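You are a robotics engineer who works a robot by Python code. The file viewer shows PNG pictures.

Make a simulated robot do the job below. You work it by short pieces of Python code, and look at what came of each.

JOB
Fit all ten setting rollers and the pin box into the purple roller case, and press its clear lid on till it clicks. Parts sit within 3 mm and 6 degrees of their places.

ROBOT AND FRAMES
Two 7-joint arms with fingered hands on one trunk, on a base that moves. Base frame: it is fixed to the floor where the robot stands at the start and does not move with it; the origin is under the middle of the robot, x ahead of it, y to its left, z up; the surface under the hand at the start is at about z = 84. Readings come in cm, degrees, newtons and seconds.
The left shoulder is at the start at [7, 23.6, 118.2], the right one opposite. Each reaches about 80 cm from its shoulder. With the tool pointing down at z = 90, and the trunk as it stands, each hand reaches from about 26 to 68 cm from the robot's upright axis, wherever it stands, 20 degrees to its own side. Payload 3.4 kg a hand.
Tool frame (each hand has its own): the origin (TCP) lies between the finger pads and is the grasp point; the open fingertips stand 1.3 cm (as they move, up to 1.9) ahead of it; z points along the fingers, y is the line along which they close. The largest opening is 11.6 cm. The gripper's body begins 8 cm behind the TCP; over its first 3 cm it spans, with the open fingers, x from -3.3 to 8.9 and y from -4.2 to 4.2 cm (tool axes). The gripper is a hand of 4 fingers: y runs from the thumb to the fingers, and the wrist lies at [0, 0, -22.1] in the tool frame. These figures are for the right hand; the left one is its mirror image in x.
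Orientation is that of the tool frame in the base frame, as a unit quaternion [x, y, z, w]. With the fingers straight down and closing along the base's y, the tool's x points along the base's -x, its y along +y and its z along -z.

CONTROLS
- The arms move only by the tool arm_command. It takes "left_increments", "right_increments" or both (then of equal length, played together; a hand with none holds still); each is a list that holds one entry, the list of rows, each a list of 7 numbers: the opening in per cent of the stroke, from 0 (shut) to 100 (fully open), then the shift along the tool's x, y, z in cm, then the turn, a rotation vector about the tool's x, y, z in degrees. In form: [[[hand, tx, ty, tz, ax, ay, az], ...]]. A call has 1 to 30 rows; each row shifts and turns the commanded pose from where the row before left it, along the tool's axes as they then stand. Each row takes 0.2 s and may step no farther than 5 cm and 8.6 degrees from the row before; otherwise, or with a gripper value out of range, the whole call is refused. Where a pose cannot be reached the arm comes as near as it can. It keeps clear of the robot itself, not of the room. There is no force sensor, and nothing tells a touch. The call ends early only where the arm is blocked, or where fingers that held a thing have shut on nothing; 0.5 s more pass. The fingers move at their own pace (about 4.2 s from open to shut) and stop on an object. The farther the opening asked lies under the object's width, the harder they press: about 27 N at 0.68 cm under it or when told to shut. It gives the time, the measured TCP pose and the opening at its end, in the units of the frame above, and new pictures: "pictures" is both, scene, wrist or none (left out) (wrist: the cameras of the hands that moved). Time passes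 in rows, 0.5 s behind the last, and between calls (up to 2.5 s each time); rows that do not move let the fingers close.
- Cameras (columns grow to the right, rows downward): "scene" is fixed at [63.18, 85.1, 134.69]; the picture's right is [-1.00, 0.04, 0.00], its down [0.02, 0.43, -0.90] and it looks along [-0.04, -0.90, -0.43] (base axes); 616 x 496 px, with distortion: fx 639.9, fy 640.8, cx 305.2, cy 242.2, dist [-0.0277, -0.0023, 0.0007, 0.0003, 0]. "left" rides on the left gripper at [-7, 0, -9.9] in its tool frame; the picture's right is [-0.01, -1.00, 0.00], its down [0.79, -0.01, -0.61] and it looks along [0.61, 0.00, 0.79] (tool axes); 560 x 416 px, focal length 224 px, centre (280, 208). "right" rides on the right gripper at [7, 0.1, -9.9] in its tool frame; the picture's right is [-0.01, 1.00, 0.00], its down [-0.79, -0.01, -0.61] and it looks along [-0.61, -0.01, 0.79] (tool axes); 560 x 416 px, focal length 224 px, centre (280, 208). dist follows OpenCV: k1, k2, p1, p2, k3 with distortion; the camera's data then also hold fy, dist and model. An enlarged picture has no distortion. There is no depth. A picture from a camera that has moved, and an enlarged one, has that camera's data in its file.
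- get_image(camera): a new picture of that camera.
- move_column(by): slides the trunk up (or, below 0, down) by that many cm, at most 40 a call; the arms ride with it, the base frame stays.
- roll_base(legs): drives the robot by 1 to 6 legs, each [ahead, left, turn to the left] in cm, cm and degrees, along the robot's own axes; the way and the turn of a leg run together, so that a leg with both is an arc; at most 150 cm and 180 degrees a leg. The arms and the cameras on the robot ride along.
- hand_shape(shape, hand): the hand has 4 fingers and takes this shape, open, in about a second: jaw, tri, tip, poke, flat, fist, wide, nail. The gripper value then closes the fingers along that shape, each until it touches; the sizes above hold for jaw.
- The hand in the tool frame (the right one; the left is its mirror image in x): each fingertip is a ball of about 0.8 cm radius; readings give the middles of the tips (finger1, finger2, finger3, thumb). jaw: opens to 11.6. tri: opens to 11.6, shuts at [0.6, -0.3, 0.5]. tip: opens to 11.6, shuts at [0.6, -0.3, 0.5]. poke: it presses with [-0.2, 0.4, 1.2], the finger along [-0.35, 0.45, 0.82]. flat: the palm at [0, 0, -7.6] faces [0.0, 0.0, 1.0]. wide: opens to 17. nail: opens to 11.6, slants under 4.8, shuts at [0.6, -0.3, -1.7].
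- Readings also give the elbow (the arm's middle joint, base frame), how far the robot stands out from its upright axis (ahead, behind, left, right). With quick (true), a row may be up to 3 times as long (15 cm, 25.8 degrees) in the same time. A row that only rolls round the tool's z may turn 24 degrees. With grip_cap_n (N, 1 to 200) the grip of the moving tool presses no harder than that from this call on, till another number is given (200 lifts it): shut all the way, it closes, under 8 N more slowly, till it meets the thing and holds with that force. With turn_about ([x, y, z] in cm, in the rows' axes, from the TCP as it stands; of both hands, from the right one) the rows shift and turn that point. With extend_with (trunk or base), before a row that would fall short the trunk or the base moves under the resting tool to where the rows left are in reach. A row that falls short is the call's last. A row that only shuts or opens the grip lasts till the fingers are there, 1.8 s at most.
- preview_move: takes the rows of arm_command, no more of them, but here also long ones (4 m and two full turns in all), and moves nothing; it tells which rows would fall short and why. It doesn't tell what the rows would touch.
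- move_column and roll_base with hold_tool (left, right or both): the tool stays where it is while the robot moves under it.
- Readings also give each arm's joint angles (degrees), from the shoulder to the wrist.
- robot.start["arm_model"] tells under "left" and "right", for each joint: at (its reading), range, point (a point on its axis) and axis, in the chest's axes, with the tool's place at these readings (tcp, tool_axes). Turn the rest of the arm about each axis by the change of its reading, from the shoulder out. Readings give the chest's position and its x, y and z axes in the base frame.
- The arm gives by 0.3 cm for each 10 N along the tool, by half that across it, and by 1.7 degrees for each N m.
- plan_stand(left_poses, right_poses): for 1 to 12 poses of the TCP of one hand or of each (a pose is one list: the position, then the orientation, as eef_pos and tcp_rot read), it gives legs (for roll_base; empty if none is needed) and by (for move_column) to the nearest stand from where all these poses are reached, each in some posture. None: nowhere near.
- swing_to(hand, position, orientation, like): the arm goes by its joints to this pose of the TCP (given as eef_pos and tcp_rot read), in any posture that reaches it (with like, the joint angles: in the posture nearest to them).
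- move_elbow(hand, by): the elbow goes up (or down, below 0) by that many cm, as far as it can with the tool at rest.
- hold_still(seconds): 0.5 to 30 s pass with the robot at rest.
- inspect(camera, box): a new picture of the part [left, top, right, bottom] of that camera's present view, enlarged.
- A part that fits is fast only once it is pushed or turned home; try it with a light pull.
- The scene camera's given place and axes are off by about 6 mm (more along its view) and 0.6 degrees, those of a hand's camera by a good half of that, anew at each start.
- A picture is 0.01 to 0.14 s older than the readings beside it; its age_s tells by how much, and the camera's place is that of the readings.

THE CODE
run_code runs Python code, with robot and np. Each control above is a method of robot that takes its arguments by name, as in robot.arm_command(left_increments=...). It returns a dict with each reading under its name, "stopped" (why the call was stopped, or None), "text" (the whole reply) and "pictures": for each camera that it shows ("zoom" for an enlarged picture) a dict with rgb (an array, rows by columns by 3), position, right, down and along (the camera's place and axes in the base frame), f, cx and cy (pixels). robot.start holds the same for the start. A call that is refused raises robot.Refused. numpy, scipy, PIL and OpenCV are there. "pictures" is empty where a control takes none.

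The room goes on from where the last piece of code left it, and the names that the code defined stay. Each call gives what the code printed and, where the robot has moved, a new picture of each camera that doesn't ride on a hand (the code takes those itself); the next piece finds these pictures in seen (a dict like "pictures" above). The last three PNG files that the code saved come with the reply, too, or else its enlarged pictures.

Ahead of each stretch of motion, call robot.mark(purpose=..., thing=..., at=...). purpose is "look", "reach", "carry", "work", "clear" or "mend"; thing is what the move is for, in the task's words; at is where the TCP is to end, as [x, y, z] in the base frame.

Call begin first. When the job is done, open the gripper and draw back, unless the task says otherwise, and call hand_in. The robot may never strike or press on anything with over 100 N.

Request:
begin()

```text
The code runs in /workdir/runs/start0.
time: 0.0
left_eef_pos: [37.34, 17.03, 117.38]
left_tcp_rot: [0.0, 1.0, -0.001, 0.001]
left_width: 11.6
left_shape: jaw
left_fingertips: [[-1.93, 6.6, 0.53], [1.85, 6.61, 0.43], [1.88, -6.61, 0.49], [-1.89, -6.52, 0.53]]
left_joint angles: [111.3, 48.1, -73.8, 111.2, -63.4, 113.2, -19.1]
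left_elbow: [25.72, 42.26, 126.41]
right_eef_pos: [54.03, -17.75, 116.9]
right_tcp_rot: [-0.001, 1.0, 0.0, -0.001]
right_width: 11.58
right_shape: jaw
right_fingertips: [[1.97, 6.63, 0.49], [-1.91, 6.5, 0.48], [-1.87, -6.53, 0.48], [1.98, -6.63, 0.47]]
right_joint angles: [111.0, 28.3, -84.3, 66.1, -78.8, 111.4, 130.8]
right_elbow: [30.65, -34.35, 127.79]
trunk travel left (down, up): [-68.9, 25.1]
robot x, y, heading: [0.15, 0.12, 0.0]
stands out: [59.1, 26.3, 49.0, 40.8]
chest position: [0.31, -0.07, 118.29]
chest axes: [[1.0, 0.0, -0.003], [0.0, 1.0, -0.0002], [0.003, 0.0002, 1.0]]
at 0 s; pictures: scene
```

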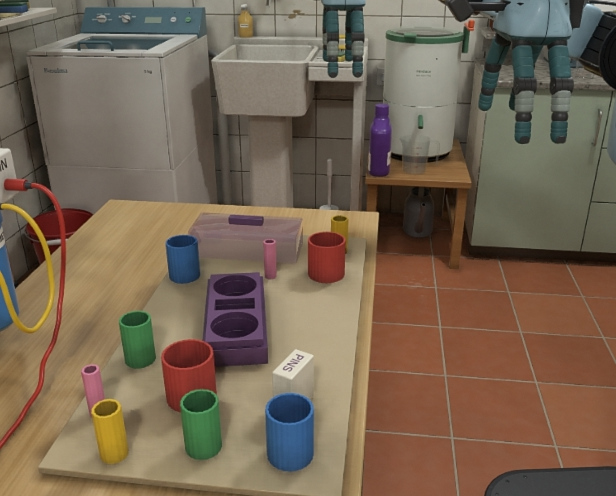

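```python
from PIL import Image
import json
print(robot.start.keys())
print(robot.start['text'])
print(robot.start['arm_model'])
def save(p,name): Image.fromarray(np.asarray(p['rgb']).astype('uint8')).save(name)
L0=robot.get_image(camera='left')['pictures']['left']
R0=robot.get_image(camera='right')['pictures']['right']
save(L0,'L0.png');save(R0,'R0.png')
for p in (L0,R0): print({k:v for k,v in p.items() if k!='rgb'})
z=robot.inspect(camera='scene',box=[60,190,380,490])['pictures']
print(z.keys())
Z0=z['zoom']; save(Z0,'Z0.png');print({k:v for k,v in Z0.items() if k!='rgb'},Z0['rgb'].shape)
```

```text
dict_keys(['stopped', 'text', 'time', 'left_eef_pos', 'left_tcp_rot', 'left_width', 'left_shape', 'left_fingertips', 'left_joint angles', 'left_elbow', 'right_eef_pos', 'right_tcp_rot', 'right_width', 'right_shape', 'right_fingertips', 'right_joint angles', 'right_elbow', 'trunk travel left (down, up)', 'robot x, y, heading', 'stands out', 'chest position', 'chest axes', 'pictures', 'arm_model'])
time: 0.0
left_eef_pos: [37.34, 17.03, 117.38]
left_tcp_rot: [0.0, 1.0, -0.001, 0.001]
left_width: 11.6
left_shape: jaw
left_fingertips: [[-1.93, 6.6, 0.53], [1.85, 6.61, 0.43], [1.88, -6.61, 0.49], [-1.89, -6.52, 0.53]]
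left_joint angles: [111.3, 48.1, -73.8, 111.2, -63.4, 113.2, -19.1]
left_elbow: [25.72, 42.26, 126.41]
right_eef_pos: [54.03, -17.75, 116.9]
right_tcp_rot: [-0.001, 1.0, 0.0, -0.001]
right_width: 11.58
right_shape: jaw
right_fingertips: [[1.97, 6.63, 0.49], [-1.91, 6.5, 0.48], [-1.87, -6.53, 0.48], [1.98, -6.63, 0.47]]
right_joint angles: [111.0, 28.3, -84.3, 66.1, -78.8, 111.4, 130.8]
right_elbow: [30.65, -34.35, 127.79]
trunk travel left (down, up): [-68.9, 25.1]
robot x, y, heading: [0.15, 0.12, 0.0]
stands out: [59.1, 26.3, 49.0, 40.8]
chest position: [0.31, -0.07, 118.29]
chest axes: [[1.0, 0.0, -0.003], [0.0, 1.0, -0.0002], [0.003, 0.0002, 1.0]]
{'left': {'at': [111.27, 48.08, -73.83, 111.24, -63.38, 113.21, -19.12], 'range': [[-66.0, 170.0], [-23.0, 147.0], [-147.0, 147.0], [2.0, 144.0], [-164.0, 164.0], [-115.0, 115.0], [-172.0, 172.0]], 'point': [[6.65, 16.9, 0.03], [6.65, 23.59, 0.03], [11.75, 29.69, 2.04], [25.27, 42.09, 8.21], [30.43, 34.99, 13.25], [36.62, 17.08, 21.43], [36.65, 17.08, 15.93]], 'axis': [[0.0, -1.0, -0.0002], [-0.3656, -0.0002, 0.9308], [-0.6219, -0.744, -0.2444], [0.5439, -0.1859, -0.8183], [-0.2998, 0.8677, -0.3964], [0.9444, 0.3288, 0.0055], [-0.006, 0.0007, 1.0]], 'slides': [False, False, False, False, False, False, False], 'tcp': [36.75, 17.07, -0.71], 'tool_axes': [[-1.0, -0.0013, -0.006], [-0.0013, 1.0, -0.0007], [0.006, -0.0007, -1.0]]}, 'right': {'at': [111.0, 28.35, -84.33, 66.15, -78.76, 111.43, 130.84], 'range': [[-66.0, 170.0], [-23.0, 147.0], [-147.0, 147.0], [2.0, 144.0], [-164.0, 164.0], [-115.0, 115.0], [-172.0, 172.0]], 'point': [[6.65, -16.94, 0.03], [6.65, -23.63, 0.02], [13.38, -27.53, 2.63], [30.26, -34.11, 9.47], [38.76, -30.46, 13.58], [53.25, -17.89, 21.19], [53.28, -17.89, 15.69]], 'axis': [[0.0, -1.0, -0.0002], [0.3611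, 0.0002, -0.9325], [0.8207, -0.4749, 0.3177], [-0.4031, -0.0872, 0.911], [0.7023, 0.6088, 0.369], [-0.6541, 0.7564, -0.0031], [0.005, 0.0002, -1.0]], 'slides': [False, False, False, False, False, False, False], 'tcp': [53.36, -17.89, -0.95], 'tool_axes': [[-1.0, -0.0002, -0.005], [-0.0002, 1.0, 0.0002], [0.005, 0.0002, -1.0]]}}
{'position': array([ 44.44,  17.3 , 127.27]), 'right': array([ 1.090e-02, -9.999e-01,  3.000e-04]), 'down': array([-0.7952, -0.0085,  0.6063]), 'along': array([-0.6063, -0.0069, -0.7952]), 'f': 224.0, 'cx': 280.0, 'cy': 208.0, 'age_s': 0.018}
{'position': array([ 47.01, -17.82, 126.82]), 'right': array([8.7e-03, 1.0e+00, 6.0e-04]), 'down': array([ 0.7955, -0.0073,  0.6059]), 'along': array([ 0.6059, -0.0048, -0.7956]), 'f': 224.0, 'cx': 280.0, 'cy': 208.0, 'age_s': 0.043}
dict_keys(['zoom'])
{'position': array([ 63.18,  85.1 , 134.69]), 'right': array([-0.9992,  0.0394,  0.    ]), 'down': array([ 0.017 ,  0.4316, -0.9019]), 'along': array([-0.0356, -0.9012, -0.432 ]), 'f': 1061.0, 'cx': 450.7, 'cy': 86.9, 'age_s': 0.014} (500, 616, 3)
at 0 s; pictures: L0.png, R0.png, Z0.png
```

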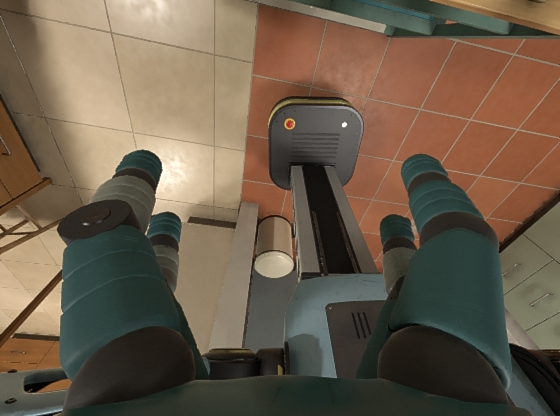

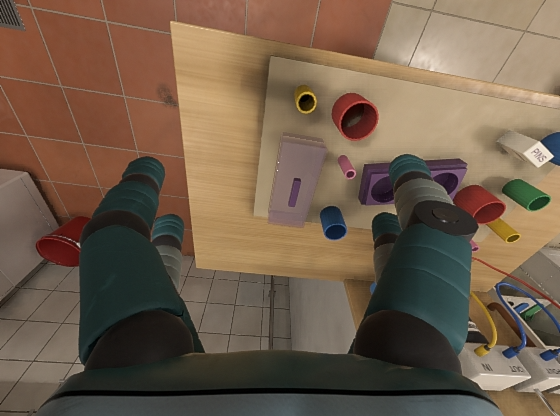

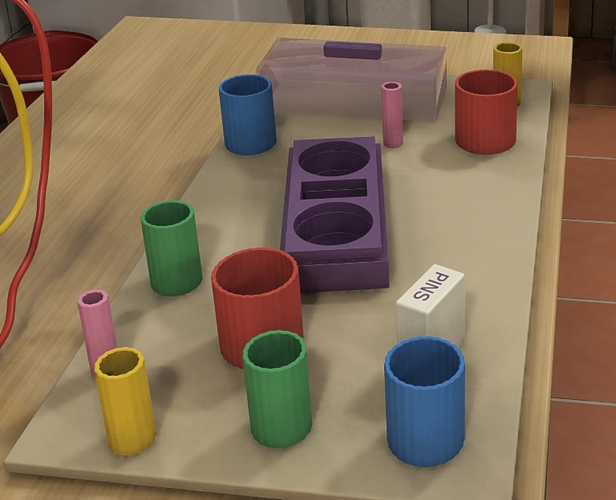

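```python
def zoom(cam,box,name=None):
    p=robot.inspect(camera=cam,box=box)['pictures']['zoom']
    if name: save(p,name)
    return p
Zc=zoom('scene',[185,265,290,370],'Zc.png')
Zl=zoom('scene',[180,195,320,285],'Zl.png')
Rc=zoom('right',[240,60,400,250],'Rc.png')
for p in (Zc,Zl,Rc): print({k:v for k,v in p.items() if k!='rgb'},p['rgb'].shape)
```

```text
{'position': array([ 63.18,  85.1 , 134.69]), 'right': array([-0.9992,  0.0394,  0.    ]), 'down': array([ 0.017 ,  0.4316, -0.9019]), 'along': array([-0.0356, -0.9012, -0.432 ]), 'f': 3049.2, 'cx': 631.1, 'cy': -108.5, 'age_s': 0.014} (500, 616, 3)
{'position': array([ 63.18,  85.1 , 134.69]), 'right': array([-0.9992,  0.0394,  0.    ]), 'down': array([ 0.017 ,  0.4316, -0.9019]), 'along': array([-0.0356, -0.9012, -0.432 ]), 'f': 2811.3, 'cx': 550.8, 'cy': 259.9, 'age_s': 0.014} (500, 616, 3)
{'position': array([ 47.01, -17.82, 126.82]), 'right': array([8.7e-03, 1.0e+00, 6.0e-04]), 'down': array([ 0.7955, -0.0073,  0.6059]), 'along': array([ 0.6059, -0.0048, -0.7956]), 'f': 490.5, 'cx': 192.4, 'cy': 324.0, 'age_s': 0.043} (416, 560, 3)
at 0 s; pictures: Zc.png, Zl.png, Rc.png
```

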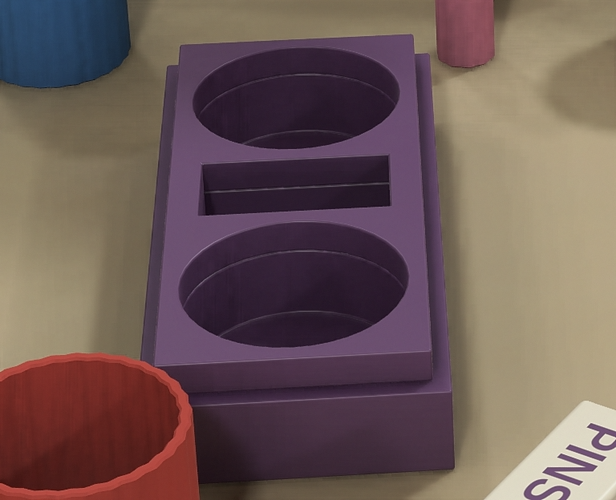

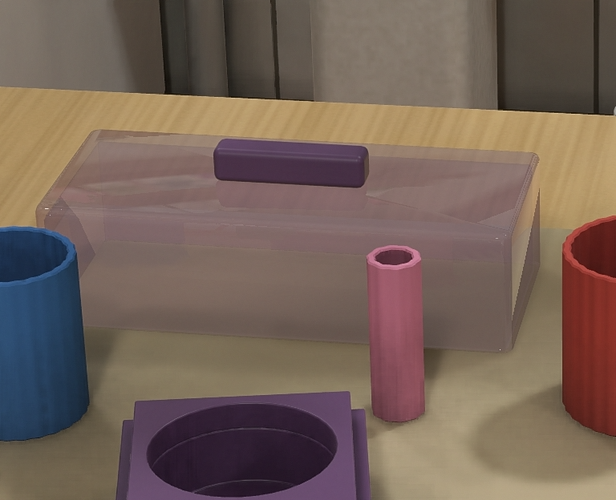

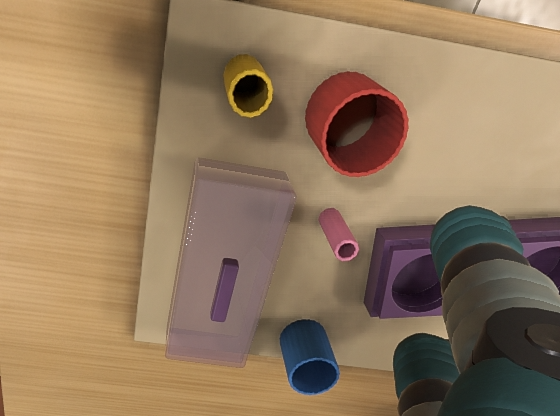

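```python
import cv2, time
from scipy.spatial.transform import Rotation as Rot
from scipy.optimize import least_squares
np.set_printoptions(precision=3,suppress=True,linewidth=150)
CAM0={'scene':(640.,305.2,242.2,616,496),'left':(224.,280.,208.,560,416),'right':(224.,280.,208.,560,416)}
def mosaic(cam,box,k=5):
    f0,cx0,cy0,W,H=CAM0[cam]
    tw,th=W/k,H/k
    l,t,r,b=box
    nx=max(1,int(np.ceil((r-l-tw)/(tw*0.88)))+1); ny=max(1,int(np.ceil((b-t-th)/(th*0.88)))+1)
    xs=np.linspace(l,r-tw,nx) if nx>1 else [min(max((l+r-tw)/2,0),W-tw)]
    ys=np.linspace(t,b-th,ny) if ny>1 else [min(max((t+b-th)/2,0),H-th)]
    F=f0*k; CX=(cx0-l)*k; CY=(cy0-t)*k
    w,h=int((r-l)*k),int((b-t)*k)
    acc=np.zeros((h,w,3),np.float32); wt=np.zeros((h,w),np.float32)
    for y in ys:
        for x in xs:
            p=zoom(cam,[int(round(x)),int(round(y)),min(W,int(round(x+tw))),min(H,int(round(y+th)))])
            s=F/p['f']
            M=np.array([[s,0,CX-s*p['cx']],[0,s,CY-s*p['cy']]])
            im=p['rgb'].astype(np.float32); hh,ww=im.shape[:2]
            m=np.outer(np.minimum(np.minimum(np.arange(hh),np.arange(hh)[::-1]),20),np.minimum(np.minimum(np.arange(ww),np.arange(ww)[::-1]),20)).astype(np.float32)+1e-3
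            mw=cv2.warpAffine(m,M,(w,h)); acc+=cv2.warpAffine(im,M,(w,h),borderMode=cv2.BORDER_REPLICATE)*mw[...,None]; wt+=mw
    out=dict(p); out.update(rgb=(acc/np.maximum(wt,1e-6)[...,None]).clip(0,255).astype('uint8'),f=F,cx=CX,cy=CY)
    return out
t=time.time()
SM=mosaic('scene',[30,195,385,490],5); print(time.time()-t)
RM=mosaic('right',[240,40,560,280],5); print(time.time()-t)
save(SM,'SM.png');save(RM,'RM.png')
print(SM['rgb'].shape,RM['rgb'].shape)
```

```text
7.926258325576782
13.330758094787598
(1475, 1775, 3) (1200, 1600, 3)
at 0 s; pictures: SM.png, RM.png
```

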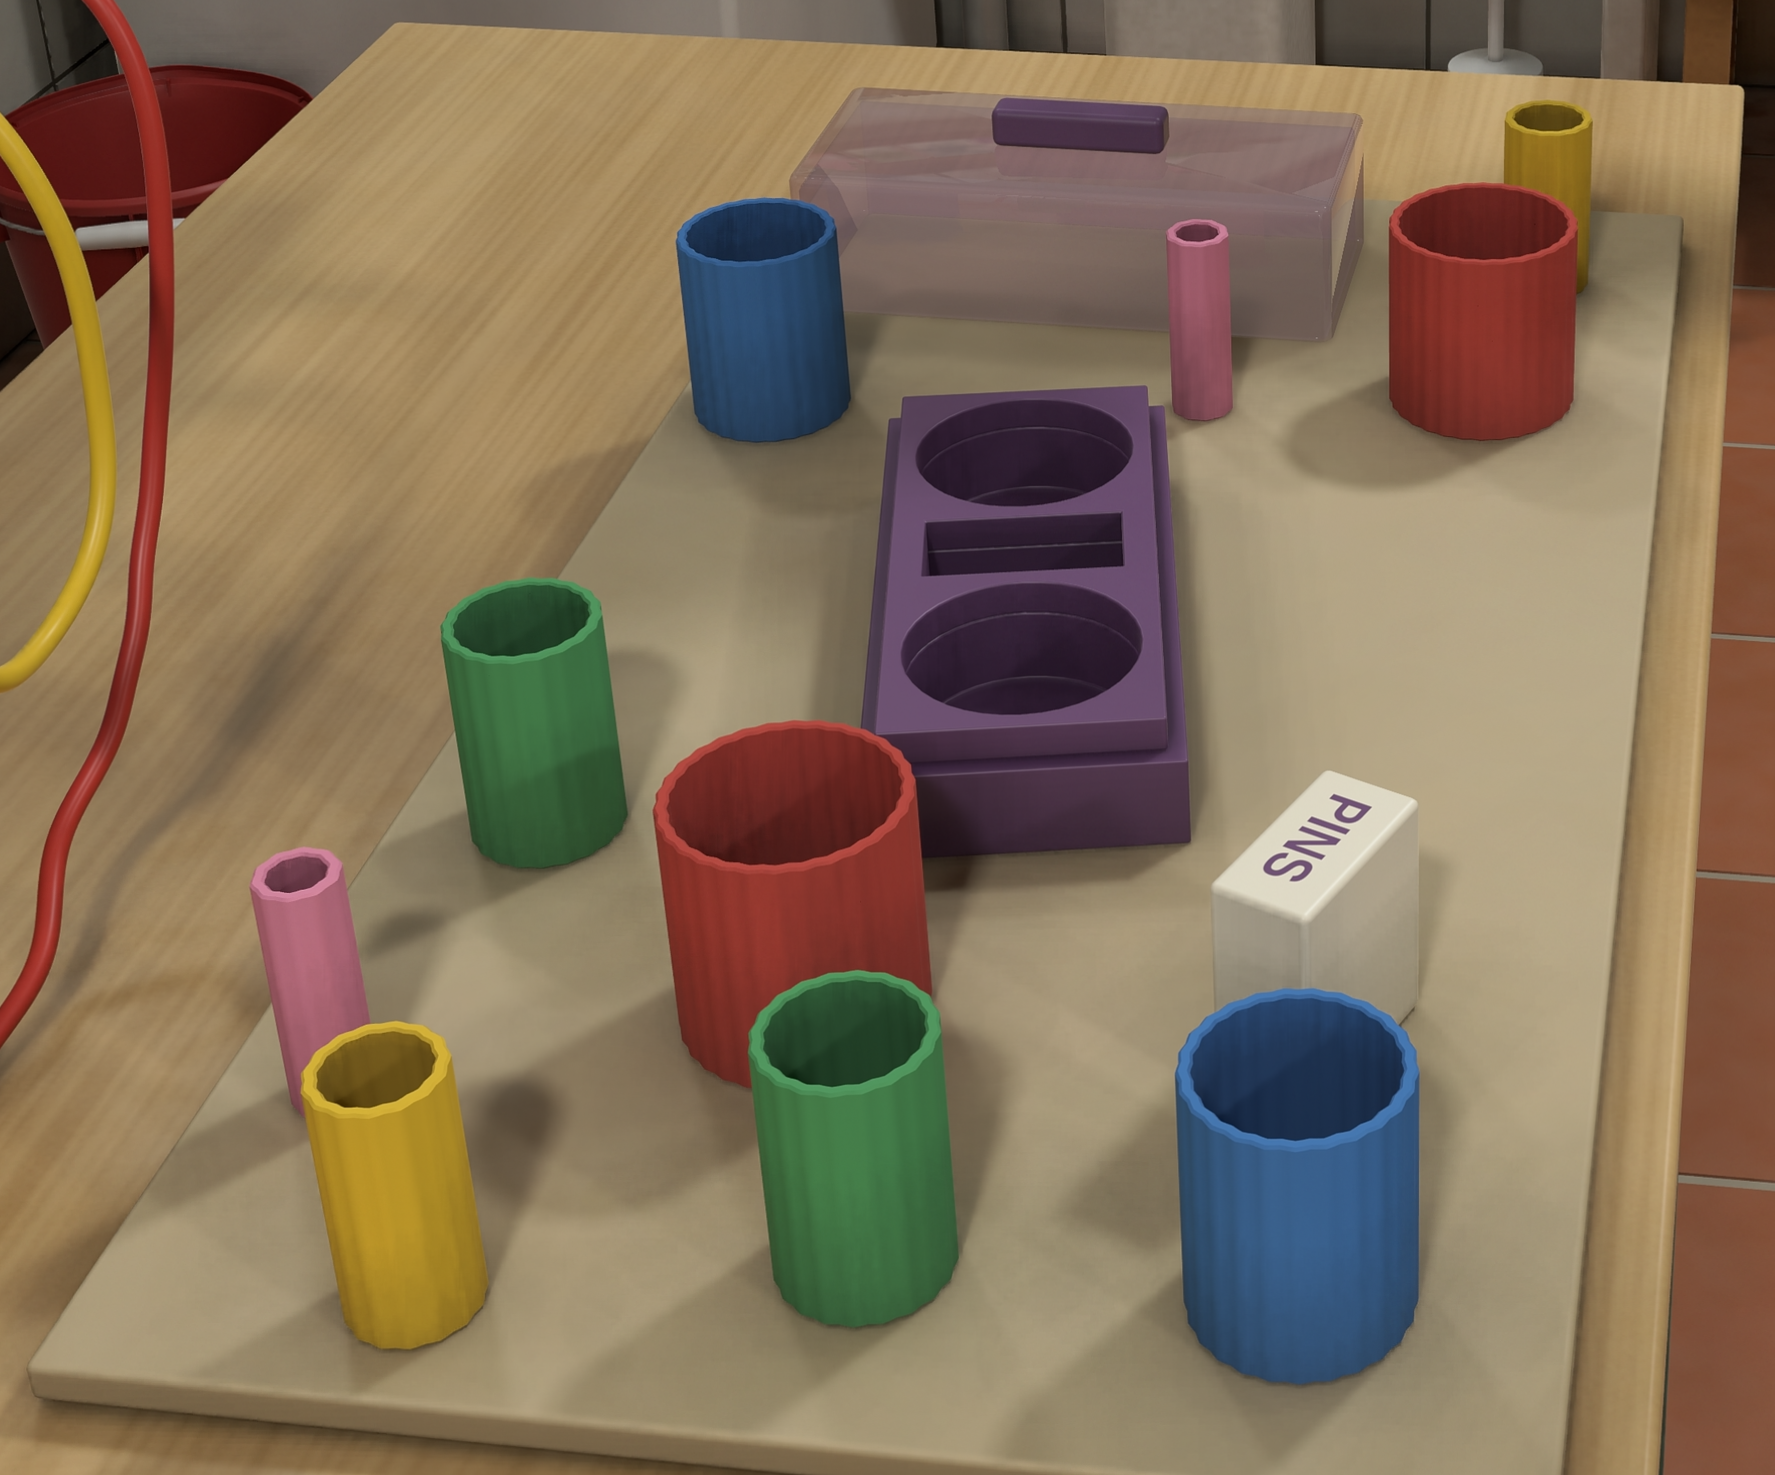

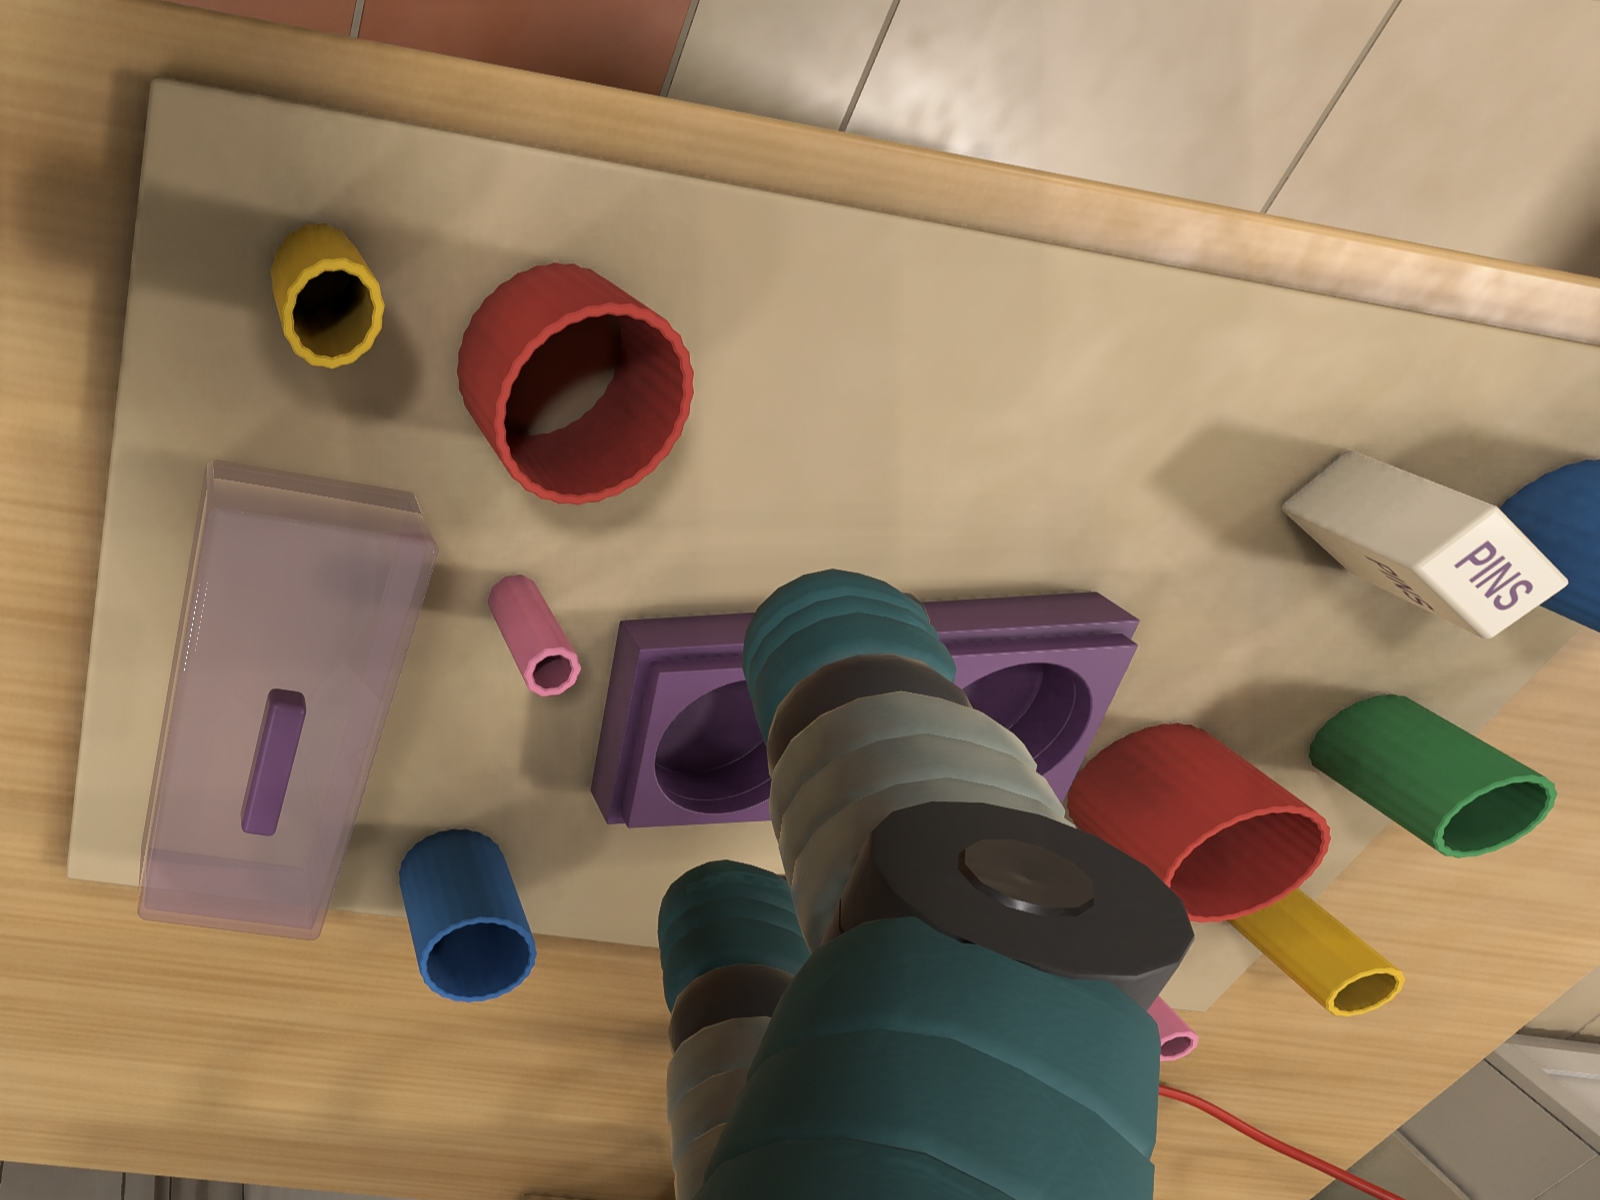

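```python
def camR(p):
    M=np.array([p['right'],p['down'],p['along']],float).T
    u,s,vt=np.linalg.svd(M); return u@vt
def ray(p,uv):
    d=camR(p)@np.array([(uv[0]-p['cx'])/p['f'],(uv[1]-p['cy'])/p['f'],1]); return np.array(p['position'],float),d/np.linalg.norm(d)
def proj(p,X):
    c=(np.asarray(X,float)-p['position'])@camR(p)
    return np.stack([p['f']*c[...,0]/c[...,2]+p['cx'],p['f']*c[...,1]/c[...,2]+p['cy']],-1)
def tri(obs):
    A=np.zeros((3,3));b=np.zeros(3);rs=[]
    for p,uv in obs:
        o,d=ray(p,uv);M=np.eye(3)-np.outer(d,d);A+=M;b+=M@o;rs.append((o,M))
    X=np.linalg.solve(A,b); return X,max(np.linalg.norm(M@(X-o)) for o,M in rs)
def onz(p,uv,z):
    o,d=ray(p,uv); return o+d*(z-o[2])/d[2]
C={'Y1':((1548,117),(333,312)),'R1':((1483,222),(594,403)),'P1':((1197,233),(552,672)),'B1':((757,232),(477,959)),
'R2':((785,797),(1248,863)),'G2':((845,1033),(1494,816)),'Y2':((377,1069),(1365,992)),'P2':((296,874),(1177,1045)),
'pa':((1418,801),(1496,505)),'pb':((1329,770),(1417,567)),'pc':((1305,921),(1568,581)),'pd':((1212,886),(1488,638)),
'ca':((1147,386),(657,672)),'cb':((903,397),(629,827)),'cc':((1167,717),(1137,645)),'cbase':((1190,841),(1097,592)),'cledge':((1187,750),(1138,621)),
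'mat1':((1683,217),(152,80)),'mat2':((29,1365),(1209,1011)),
'lid1':((1363,116),(208,506)),'lid2':((1328,208),(438,548)),'lid3':((860,88),(139,919)),'lid4':((791,179),(318,939)),'lid5':((1330,341),(416,493))}
for k,(a,b) in C.items(): print(k,*tri([(SM,a),(RM,b)]))
```

```text
Y1 [ 53.988 -13.924  91.722] 0.5461245575203016
R1 [56.687 -5.851 91.667] 0.48427084431490475
P1 [65.723 -5.514 91.76 ] 0.5738560463767431
B1 [79.421 -6.263 91.81 ] 0.5579809810647275
R2 [74.761 23.872 91.606] 0.49427548584041137
G2 [72.522 32.19  91.566] 0.5210515219098609
Y2 [81.91  32.882 91.637] 0.5718720384090952
P2 [85.2   26.325 91.693] 0.5408036888082312
pa [60.29  24.276 91.219] 0.48992754349815626
pb [62.339 22.995 91.278] 0.5306078021575882
pc [62.97  28.543 91.202] 0.4896352109407266
pd [65.031 27.215 91.239] 0.5253320875896274
ca [67.261 -0.574 89.015] 0.5865113975045054
cb [74.507 -0.083 89.118] 0.5674532725606444
cc [66.327 17.132 88.965] 0.578810149279522
cbase [65.826 17.635 85.474] 0.5713753182508196
cledge [65.803 17.447 88.139] 0.5371438565212279
mat1 [ 48.611 -19.172  85.357] 0.6649162371276119
mat2 [89.437 34.473 85.515] 0.569308443973423
lid1 [ 60.137 -17.543  90.405] 0.5965356533360471
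lid2 [61.584 -9.775 90.529] 0.6231932750536525
lid3 [ 77.858 -20.533  90.728] 0.6607399667341788
lid4 [ 79.289 -12.894  90.618] 0.5708634738543431
lid5 [61.53  -9.768 85.597] 0.5929285224036434
at 0 s; pictures: none, as the robot has not moved
```

```python
SH=mosaic('scene',[300,0,616,160],4); save(SH,'SH.png')
LM=mosaic('left',[200,0,560,200],3); save(LM,'LM.png')
def pose(r,h): return np.array(r[h+'_eef_pos'],float),Rot.from_quat(r[h+'_tcp_rot'])
S=robot.start
for h in('left','right'):
    p,R=pose(S,h); print(h,proj(SH,p+R.apply(S[h+'_fingertips'])))
```

```text
left [[ 880.023  534.868]
 [1029.883  529.72 ]
 [ 854.878  407.393]
 [ 729.935  410.376]]
right [[218.35  288.715]
 [113.774 288.811]
 [ 91.554 228.716]
 [183.383 227.22 ]]
at 0 s; pictures: SH.png, LM.png
```

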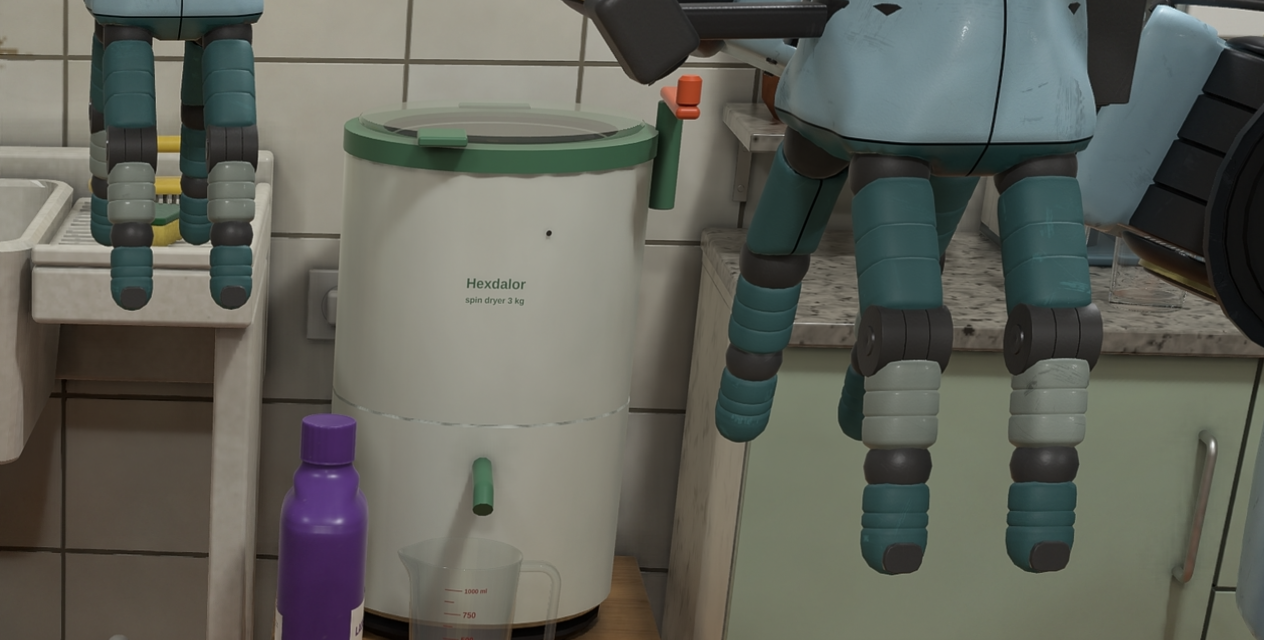

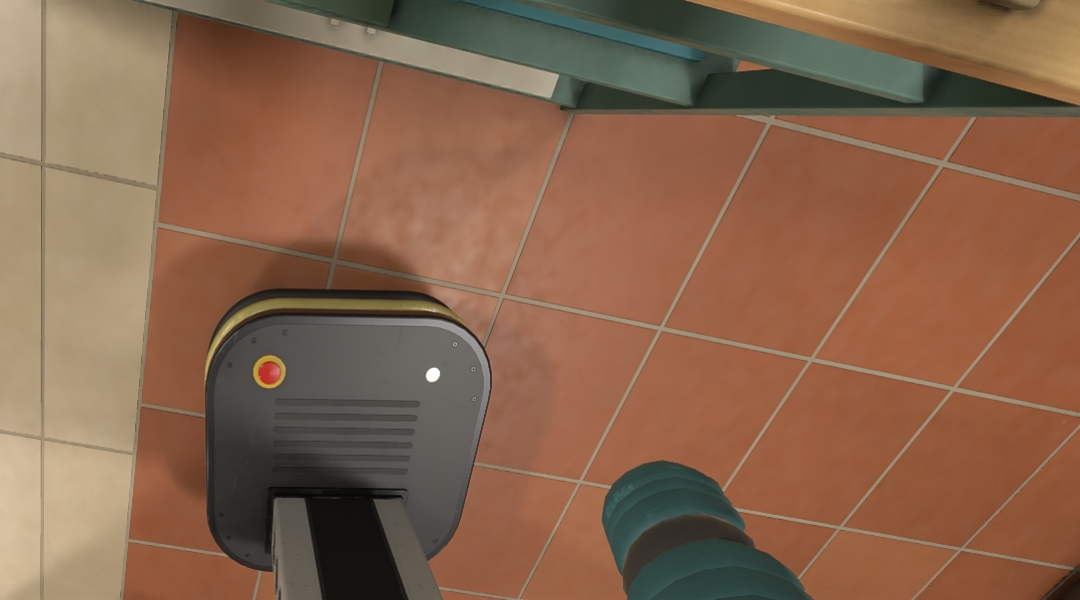

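```python
COR={'scene':np.zeros(6),'left':np.zeros(6),'right':np.zeros(6)}
SM['cam']='scene';SH['cam']='scene';RM['cam']='right';LM['cam']='left'
def cor(p,c=None,extra=None):
    c=COR[p['cam']] if c is None else c
    R=camR(p); pos=np.array(p['position'],float)+R@c[:3]; R2=R@Rot.from_rotvec(np.radians(c[3:6])).as_matrix()
    if extra is not None:
        pos=pos+extra[:3]; R2=Rot.from_rotvec(np.radians(extra[3:6])).as_matrix()@R2
    q=dict(p); q.update(position=pos,right=R2[:,0],down=R2[:,1],along=R2[:,2]); return q
tipsW={h:pose(S,h)[0]+pose(S,h)[1].apply(S[h+'_fingertips']) for h in('left','right')}
tipobs=[(tipsW['left'][0],(894,542)),(tipsW['left'][1],(1039,540)),(tipsW['left'][3],(742,415)),(tipsW['left'][2],(864,414)),
(tipsW['right'][0],(230,289)),(tipsW['right'][1],(132,289)),(tipsW['right'][2],(109,228)),(tipsW['right'][3],(198,228))]
keys=list(C)
def res(x):
    s=cor(SM,x[:6]);r=cor(RM,x[6:12]);sh=cor(SH,x[:6]);P=x[12:].reshape(-1,3);o=[]
    for k,X in zip(keys,P):
        w=0.15 if k[:3] in('lid','mat') else 0.6
        o+=list((proj(s,X)-C[k][0])*w)+list((proj(r,X)-C[k][1])*w)
    for X,uv in tipobs:o+=list((proj(sh,X)-uv)/3)
    z=P[:8,2];o+=list((z-z.mean())/0.01)
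    o+=list(x[:3]/[0.4,0.4,0.8])+list(x[3:6]/0.4)+list(x[6:9]/0.25)+list(x[9:12]/0.25)
    return np.array(o)
x0=np.r_[np.zeros(12),np.concatenate([tri([(SM,a),(RM,b)])[0] for a,b in C.values()])]
sol=least_squares(res,x0);print(sol.x[:12],sol.cost)
PT=dict(zip(keys,sol.x[12:].reshape(-1,3)))
for k in keys:print(k,PT[k])
COR['scene']=sol.x[:6].copy();COR['right']=sol.x[6:12].copy()
print(np.sqrt(np.diag(np.linalg.inv(sol.jac.T@sol.jac)))[:15])
zt=PT['Y1'][2]
print('G1',onz(cor(SM),(521,620),zt),'B2',onz(cor(SM),(1297,1069),zt))
for uv in [(330,289),(430,294),(480,335),(491,380),(207,380)]: print(uv,onz(LM,uv,8),onz(LM,uv,25))
print('leg',onz(LM,(565,108),0),'edge',onz(LM,(1080,104),84.5),onz(LM,(690,0),84.5), onz(cor(RM),(1600,277),84.5),onz(cor(RM),(400,45),84.5))
```

```text
[-0.142 -0.442 -0.685 -0.305 -0.273 -0.019  0.044 -0.251 -0.052  0.388  0.17   0.031] 12.403510790004976
Y1 [ 54.086 -13.853  91.465]
R1 [56.765 -5.726 91.464]
P1 [65.897 -5.337 91.464]
B1 [79.753 -6.011 91.462]
R2 [74.911 24.245 91.463]
G2 [72.606 32.559 91.462]
Y2 [82.062 33.342 91.464]
P2 [85.437 26.773 91.466]
pa [60.292 24.472 91.122]
pb [62.355 23.208 91.158]
pc [62.981 28.78  91.104]
pd [65.056 27.471 91.118]
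ca [67.414 -0.358 88.73 ]
cb [74.742  0.181 88.789]
cc [66.387 17.391 88.779]
cbase [65.877 17.901 85.271]
cledge [65.868 17.709 87.962]
mat1 [ 48.704 -19.112  85.131]
mat2 [89.662 34.999 85.286]
lid1 [ 60.305 -17.479  90.063]
lid2 [61.731 -9.649 90.236]
lid3 [ 78.262 -20.484  90.193]
lid4 [ 79.666 -12.733  90.161]
lid5 [61.657 -9.633 85.275]
[0.251 0.123 0.283 0.08  0.136 0.109 0.248 0.155 0.13  0.17  0.159 0.127 0.082 0.254 0.147]
G1 [82.573 16.438 91.465] B2 [63.231 34.044 91.465]
(330, 289) [21.79   2.459  8.   ] [25.018  4.574 25.   ]
(430, 294) [ 21.227 -13.849   8.   ] [24.535 -9.41  25.   ]
(480, 335) [ 15.025 -23.404   8.   ] [ 19.217 -17.603  25.   ]
(491, 380) [  7.614 -27.022   8.   ] [ 12.863 -20.705  25.   ]
(207, 380) [ 7.076 22.623  8.   ] [12.402 21.864 25.   ]
leg [ 45.408 -31.559   0.   ] edge [ 45.208 -25.004  84.5  ] [48.831 -3.757 84.5  ] [54.77  30.388 84.5  ] [ 47.959 -11.492  84.5  ]
at 0 s; pictures: none, as the robot has not moved
```

```python
from scipy.ndimage import map_coordinates, gaussian_filter
M={'z0':85.15,'H':6.3,'wall':0.22}
for c,r in zip('RBGYP',(2.85,2.35,1.85,1.35,0.88)): M['r'+c]=r
ROL=['Y1','R1','P1','B1','G1','R2','G2','Y2','P2','B2']
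PT['G1']=onz(cor(SM),(521,620),zt);PT['B2']=onz(cor(SM),(1297,1069),zt)
for k in ROL: M[k+'x'],M[k+'y']=PT[k][:2]; M[k+'in']=0
cc=(PT['cb']+PT['cc'])/2
M.update(cx=cc[0],cy=cc[1],cyaw=3.4,cw=3.67,cl=8.89,ch=3.6,cW=4.15,cL=9.3,cH=2.7,wr=3.1,wd=5.2,sw=2.75,sl=1.4,fl=0.4)
pc=(PT['pa']+PT['pb']+PT['pc']+PT['pd'])/4
M.update(px=pc[0],py=pc[1],pyaw=58.,pa=2.53,pb=1.22,ph=6.0,pin=0)
lc=(PT['lid1']+PT['lid2']+PT['lid3']+PT['lid4'])/4
M.update(lx=lc[0],ly=lc[1],lyaw=-9.6,la=9.2,lb=4.05,lh=5.05,lz=0.)
def rz(a):
    a=np.radians(a);return np.array([[np.cos(a),-np.sin(a),0],[np.sin(a),np.cos(a),0],[0,0,1]])
# object frames: return origin (bottom centre), R
def frame(m,o,st):
    s=st.get(o,'table')
    if o=='case': return np.array([m['cx'],m['cy'],m['z0']]),rz(m['cyaw'])
    if isinstance(s,tuple): # held: (tcp pos, Rtool); params are in a frame that is upright when the tool points down
        p,Rt=s; Ru=Rt@np.diag([-1,1,-1.]); h={'pin':m['ph'],'lid':m['lh']}.get(o,m['H'])
        Ro=Ru@Rot.from_rotvec(np.radians([m[o+'_a'],m[o+'_b'],0])).as_matrix()@rz(m.get(o+'_c',0))
        return p+Ru@np.array([m[o+'_x'],m[o+'_y'],m[o+'_z']])-Ro[:,2]*h,Ro
    if o=='pin':
        if s=='in': return np.array([m['pX'],m['pY'],m['z0']+m['fl']]),rz(m['pYaw'])
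        return np.array([m['px'],m['py'],m['z0']]),rz(m['pyaw'])
    if o=='lid':
        if s=='in': return np.array([m['lX'],m['lY'],m['z0']+m['lZ']]),Rot.from_rotvec(np.radians([m['lA'],m['lB'],0])).as_matrix()@rz(m['lYaw'])
        return np.array([m['lx'],m['ly'],m['z0']]),rz(m['lyaw'])
    if s=='in': return np.array([m[o+'X'],m[o+'Y'],m['z0']+m['fl']]),np.eye(3)
    return np.array([m[o+'x'],m[o+'y'],m['z0']]),np.eye(3)
def circ(r,z,t,c=(0,0)): return np.stack([c[0]+r*np.cos(t),c[1]+r*np.sin(t),np.full_like(t,z)],-1)
def seg(a,b,t): return np.array(a,float)+np.outer(t,np.array(b,float)-a)
CS=[(1,1),(-1,1),(-1,-1),(1,-1)]
def rectc(name,fa,n=14):
    out=[]
    for i in range(4):
        s0,s1=CS[i],CS[(i+1)%4]
        out.append((name+str(i),(lambda m,t,s0=s0,s1=s1:seg((s0[0]*fa(m)[0],s0[1]*fa(m)[1],fa(m)[2]),(s1[0]*fa(m)[0],s1[1]*fa(m)[1],fa(m)[2]),t)),np.linspace(.1,.9,n)))
    return out
def vertc(name,fa,n=8):
    return [(name+str(i),(lambda m,t,s=s:seg((s[0]*fa(m)[0],s[1]*fa(m)[1],fa(m)[2]),(s[0]*fa(m)[0],s[1]*fa(m)[1],fa(m)[3]),t)),np.linspace(.12,.88,n)) for i,s in enumerate(CS)]
def curves(o,m,camloc):
    T=np.linspace(0,2*np.pi,60,endpoint=False)
    if o=='case':
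        return rectc('top',lambda m:(m['cw'],m['cl'],m['ch']),20)+rectc('ledge',lambda m:(m['cW'],m['cL'],m['cH']),20)+rectc('slot',lambda m:(m['sw'],m['sl'],m['ch']))+vertc('v',lambda m:(m['cW'],m['cL'],0,m['cH']))+rectc('bot',lambda m:(m['cW'],m['cL'],0))+[('w%d'%s,(lambda m,t,s=s:circ(m['wr'],m['ch'],t,(0,s*m['wd']))),T) for s in(-1,1)]
    if o=='pin':
        return rectc('top',lambda m:(m['pa'],m['pb'],m['ph']))+rectc('bot',lambda m:(m['pa'],m['pb'],0))+vertc('v',lambda m:(m['pa'],m['pb'],0,m['ph']),14)
    if o=='lid':
        return rectc('top',lambda m:(m['la'],m['lb'],m['lh']),20)+rectc('bot',lambda m:(m['la'],m['lb'],0),20)+vertc('v',lambda m:(m['la'],m['lb'],0,m['lh']),12)
    k='r'+o[0]; a0=np.arctan2(camloc[1],camloc[0]); d=np.hypot(*camloc[:2])
    out=[('to',lambda m,t:circ(m[k],m['H'],t),T),('ti',lambda m,t:circ(m[k]-m['wall'],m['H'],t),T)]
    if d>m[k]*1.3:
        da=np.arccos(m[k]/d)
        out.append(('bo',lambda m,t:circ(m[k],0,t),np.linspace(a0-da*.92,a0+da*.92,26)))
        for s in(-1,1):
            a=a0+s*da
            out.append(('s%d'%s,(lambda m,t,a=a:seg((m[k]*np.cos(a),m[k]*np.sin(a),0),(m[k]*np.cos(a),m[k]*np.sin(a),m['H']),t)),np.linspace(.06,.94,20)))
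    return out
OBJ=ROL+['case','pin','lid']
def inside(o,m,L,e):
    x,y,z=L[...,0],L[...,1],L[...,2]
    if o=='case':
        b=((abs(x)<m['cw']+e)&(abs(y)<m['cl']+e)&(z<m['ch']+e))|((abs(x)<m['cW']+e)&(abs(y)<m['cL']+e)&(z<m['cH']+e))
        h=(np.hypot(x,abs(y)-m['wd'])<m['wr']-e)|((abs(x)<m['sw']-e)&(abs(y)<m['sl']-e))
        return b&~h
    if o=='pin': return (abs(x)<m['pa']+e)&(abs(y)<m['pb']+e)&(z<m['ph']+e)&(z>-e)
    if o=='lid': return (abs(x)<m['la']+e)&(abs(y)<m['lb']+e)&(z<m['lh']+e)&(z>-e)
    r=np.hypot(x,y); R=m['r'+o[0]]
    return (r<R+e)&(r>R-m['wall']-e)&(z<m['H']+e)&(z>-e)
SS=np.r_[np.arange(0.06,8,0.06),np.arange(8,24,0.15)]
def visible(P,q,m,st,own):
    D=q['position']-P; n=np.linalg.norm(D,axis=1,keepdims=True); D=D/n
    Q=P[:,None]+D[:,None]*np.minimum(SS[None],n)[...,None]; v=np.ones(len(P),bool)
    for o in OBJ:
        if st.get(o)=='gone': continue
        c,R=frame(m,o,st); w=c+R[:,2]*3-P
        if np.min(np.linalg.norm(np.cross(w,D),axis=1))>(11 if o in('case','lid') else 5): continue
        v&=~inside(o,m,(Q-c)@R,-0.02 if o==own else 0.08).any(1)
    for c,r in q.get('balls',[]):
        w=c-P; s=(w*D).sum(1); v&=~((np.linalg.norm(np.cross(w,D),axis=1)<r)&(s>-0.3)&(s<n[:,0]))
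    return v
def edges(p,objs,m,wcm=0.15,skip=()):
    q=cor(p,extra=p.get('ex')); st=p.get('st',{})
    if 'g' not in p: p['g']=cv2.GaussianBlur(np.sqrt(p['rgb'].astype(np.float32))*16,(0,0),0.9)
    G=p['g'];H,W=G.shape[:2];out=[]
    for o in objs:
        c,R=frame(m,o,st)
        for name,fn,t in curves(o,m,(q['position']-c)@R):
            if (o,name) in skip or name in skip or name[:-1] in skip or (o,name[:-1]) in skip: continue
            P=c+fn(m,t)@R.T; dep=(P-q['position'])@q['along']
            if dep.min()<1: continue
            uv=proj(q,P); ok=(uv[:,0]>12)&(uv[:,0]<W-12)&(uv[:,1]>12)&(uv[:,1]<H-12)
            if not ok.any(): continue
            d=proj(q,c+fn(m,t+1e-3)@R.T)-uv; n=np.stack([d[:,1],-d[:,0]],1); n/=np.linalg.norm(n,axis=1,keepdims=True)
            ok&=visible(P,q,m,st,o)
            if not ok.any(): continue
            sc=q['f']/dep.mean(); w=max(2.5,wcm*sc); s=np.arange(-w-.5,w+.51,.25)
            xy=uv[:,None]+n[:,None]*s[None,:,None]
            v=np.stack([map_coordinates(G[...,i],[xy[...,1],xy[...,0]],order=1,mode='nearest') for i in range(3)],-1)
            g=np.linalg.norm(v[:,4:]-v[:,:-4],axis=2); s=s[2:-2]
            i=(g*np.exp(-0.5*(s/(w*1.1))**2)).argmax(1); gm=g[np.arange(len(i)),i]
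            j=np.clip(i[:,None]+np.arange(-4,5),0,len(s)-1); gg=np.take_along_axis(g,j,1); i=j[np.arange(len(i)),gg.argmax(1)]
            ok&=(i>0)&(i<len(s)-1)&(gm>3.0)
            if ok.any(): out.append(dict(o=o,name=name,fn=fn,t=t[ok],n=n[ok],uv=(uv+n*s[i][:,None])[ok],sc=sc))
    return out
def fit(views,free,cams=(),ws=(0.25,0.15,0.1),prior={},skip=(),exs=(),verbose=True,sig=0.03):
    # views: list of (picture, objects)
    m0=dict(M)
    for w in ws:
        E=[edges(p,ob,M,w,skip) for p,ob in views]
        nf=len(free);nc=len(cams)
        def unpack(x):
            m=dict(M);m.update(zip(free,x[:nf]));c=dict(COR)
            for i,k in enumerate(cams):c[k]=x[nf+6*i:nf+6*i+6]
            ex={id(p):x[nf+6*nc+6*i:nf+6*nc+6*i+6] for i,p in enumerate(exs)}
            return m,c,ex
        def res(x,split=False):
            m,c,ex=unpack(x);o=[];per=[]
            for (p,ob),e in zip(views,E):
                e_=ex.get(id(p),p.get('ex'))
                q=cor(p,c[p['cam']],e_);q0=cor(p,c[p['cam']]) if e_ is not None else q;st=p.get('st',{});F={k:frame(m,k,st) for k in ob};oo=[np.zeros(0)]
                for d in e:
                    qq=q0 if isinstance(st.get(d['o']),tuple) else q
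                    cc,R=F[d['o']];X=(cc+d['fn'](m,d['t'])@R.T-qq['position'])@np.array([qq['right'],qq['down'],qq['along']]).T
                    uv=q['f']*X[:,:2]/X[:,2:]+[q['cx'],q['cy']]
                    oo.append(((uv-d['uv'])*d['n']).sum(1)/d['sc'])
                oo=np.concatenate(oo);per.append(oo)
                r=oo/sig;o.append(0.5*np.sign(r)*np.sqrt(np.log1p(r*r)))
            if split:return per
            for k in cams:
                o.append(c[k]/([.4,.4,.8,.4,.4,.4] if k=='scene' else [.25]*6))
                if k=='scene':
                    sh=cor(SH,c[k]);o+= [(proj(sh,X)-uv)/4 for X,uv in tipobs]
            for v in ex.values(): o.append(v/EXS)
            o.append(np.array([(m[k]-(prior[k][0] if k in prior else m0[k]))/(prior[k][1] if k in prior else 5.) for k in free]))
            return np.concatenate(o)
        x0=np.concatenate([[M[k] for k in free]]+[COR[k] for k in cams]+[p.get('ex',np.zeros(6)) for p in exs])
        s=least_squares(res,x0,max_nfev=15,method='trf',diff_step=None)
        m,c,ex=unpack(s.x);M.update(m);COR.update({k:np.array(v) for k,v in c.items()})
        for p in exs:p['ex']=ex[id(p)].copy()
    sd=np.sqrt(np.diag(np.linalg.inv(s.jac.T@s.jac)))
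    if verbose:
        print(' '.join('%s=%.2f(%.2f)'%(k,M[k],d) for k,d in zip(free,sd)))
        for i,k in enumerate(cams):print(k,COR[k],sd[nf+6*i:nf+6*i+6])
        for p in exs:print('ex',p['ex'])
        print('n,medabs',[(len(r),round(float(np.median(abs(r))),3)) for r in res(s.x,True) if len(r)])
    return E
EXS=np.array([.03,.03,.03,.08,.08,.08])
def draw(p,objs,name,e=None,crop=None,scale=1):
    q=cor(p,extra=p.get('ex'));im=p['rgb'].copy();st=p.get('st',{})
    for o in objs:
        c,R=frame(M,o,st)
        for nm,fn,t in curves(o,M,(q['position']-c)@R):
            P=c+fn(M,t)@R.T;v=visible(P,q,M,st,o)&((P-q['position'])@q['along']>1)
            for u in proj(q,P)[v]:
                if abs(u).max()<1e4: cv2.circle(im,(int(u[0]*16),int(u[1]*16)),20,(0,255,255),-1,cv2.LINE_AA,4)
    if crop: im=im[crop[1]:crop[3],crop[0]:crop[2]]
    if scale!=1: im=cv2.resize(im,None,fx=scale,fy=scale,interpolation=cv2.INTER_AREA)
    if name: Image.fromarray(im).save(name)
    return im
def balls(r,hands=('left','right')):
    out=[]
    for h in hands:
        p,R=pose(r,h)
        for i,t in enumerate(np.array(r[h+'_fingertips'])):
            sx=[1,-1,-1,1][i]*(1 if h=='right' else -1); sy=[1,1,-1,-1][i]
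            b=np.array([1.9*sx,3.0*sy,-11.]); k=np.array([(t[0]+b[0])/2,t[1]+sy*(0.4+0.3*(6.6-abs(t[1]))),-5.5])
            for u in np.linspace(0,1,8): out.append((p+R.apply(t+(k-t)*u),1.0+0.6*u))
            for u in np.linspace(0,1,6): out.append((p+R.apply(k+(b-k)*u),1.7))
    return out
RM['balls']=balls(S,['right'])
t=time.time()
free=['z0','H','wall']+['r'+c for c in 'RBGYP']+[k+a for k in ROL for a in 'xy']+'cx cy cyaw cw cl ch cW cL cH wr wd sw sl px py pyaw pa pb ph'.split()
ob=ROL+['case','pin']
E=fit([(SM,ob),(RM,ob)],free,cams=('scene','right'))
print(time.time()-t)
E=fit([(SM,['lid']),(RM,['lid'])],'lx ly lyaw la lb lh'.split())
draw(SM,OBJ,'a.png',crop=(200,50,1650,1420));_=draw(RM,OBJ,'b.png',crop=(100,200,1600,1100))
```

```text
z0=85.34(0.15) H=6.20(0.03) wall=0.32(0.00) rR=2.98(0.01) rB=2.48(0.01) rG=1.98(0.01) rY=1.48(0.01) rP=0.98(0.01) Y1x=54.11(0.07) Y1y=-13.87(0.24) R1x=56.85(0.08) R1y=-5.74(0.22) P1x=65.88(0.10) P1y=-5.35(0.22) B1x=79.78(0.14) B1y=-6.03(0.23) G1x=82.54(0.18) G1y=16.40(0.19) R2x=74.91(0.16) R2y=24.11(0.18) G2x=72.58(0.17) G2y=32.53(0.18) Y2x=82.03(0.20) Y2y=33.32(0.18) P2x=85.41(0.20) P2y=26.71(0.18) B2x=63.21(0.14) B2y=33.96(0.19) cx=70.56(0.13) cy=8.78(0.19) cyaw=3.28(0.14) cw=3.68(0.02) cl=8.91(0.04) ch=3.52(0.02) cW=4.19(0.02) cL=9.39(0.04) cH=2.57(0.03) wr=3.16(0.01) wd=5.21(0.02) sw=2.75(0.02) sl=1.43(0.02) px=62.67(0.13) py=25.98(0.18) pyaw=58.24(0.23) pa=2.54(0.02) pb=1.28(0.01) ph=5.87(0.03)
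scene [-0.028 -0.38  -0.55  -0.232 -0.345  0.035] [0.24  0.087 0.305 0.036 0.121 0.061]
right [ 0.03  -0.143 -0.164  0.493  0.156  0.006] [0.245 0.09  0.066 0.053 0.09  0.107]
n,medabs [(2188, 0.011), (1104, 0.011)]
7.6807310581207275
lx=70.03(0.01) ly=-15.14(0.01) lyaw=-9.74(0.07) la=9.24(0.01) lb=4.04(0.01) lh=4.86(0.02)
n,medabs [(114, 0.016), (141, 0.013)]
at 0 s; pictures: a.png, b.png
```

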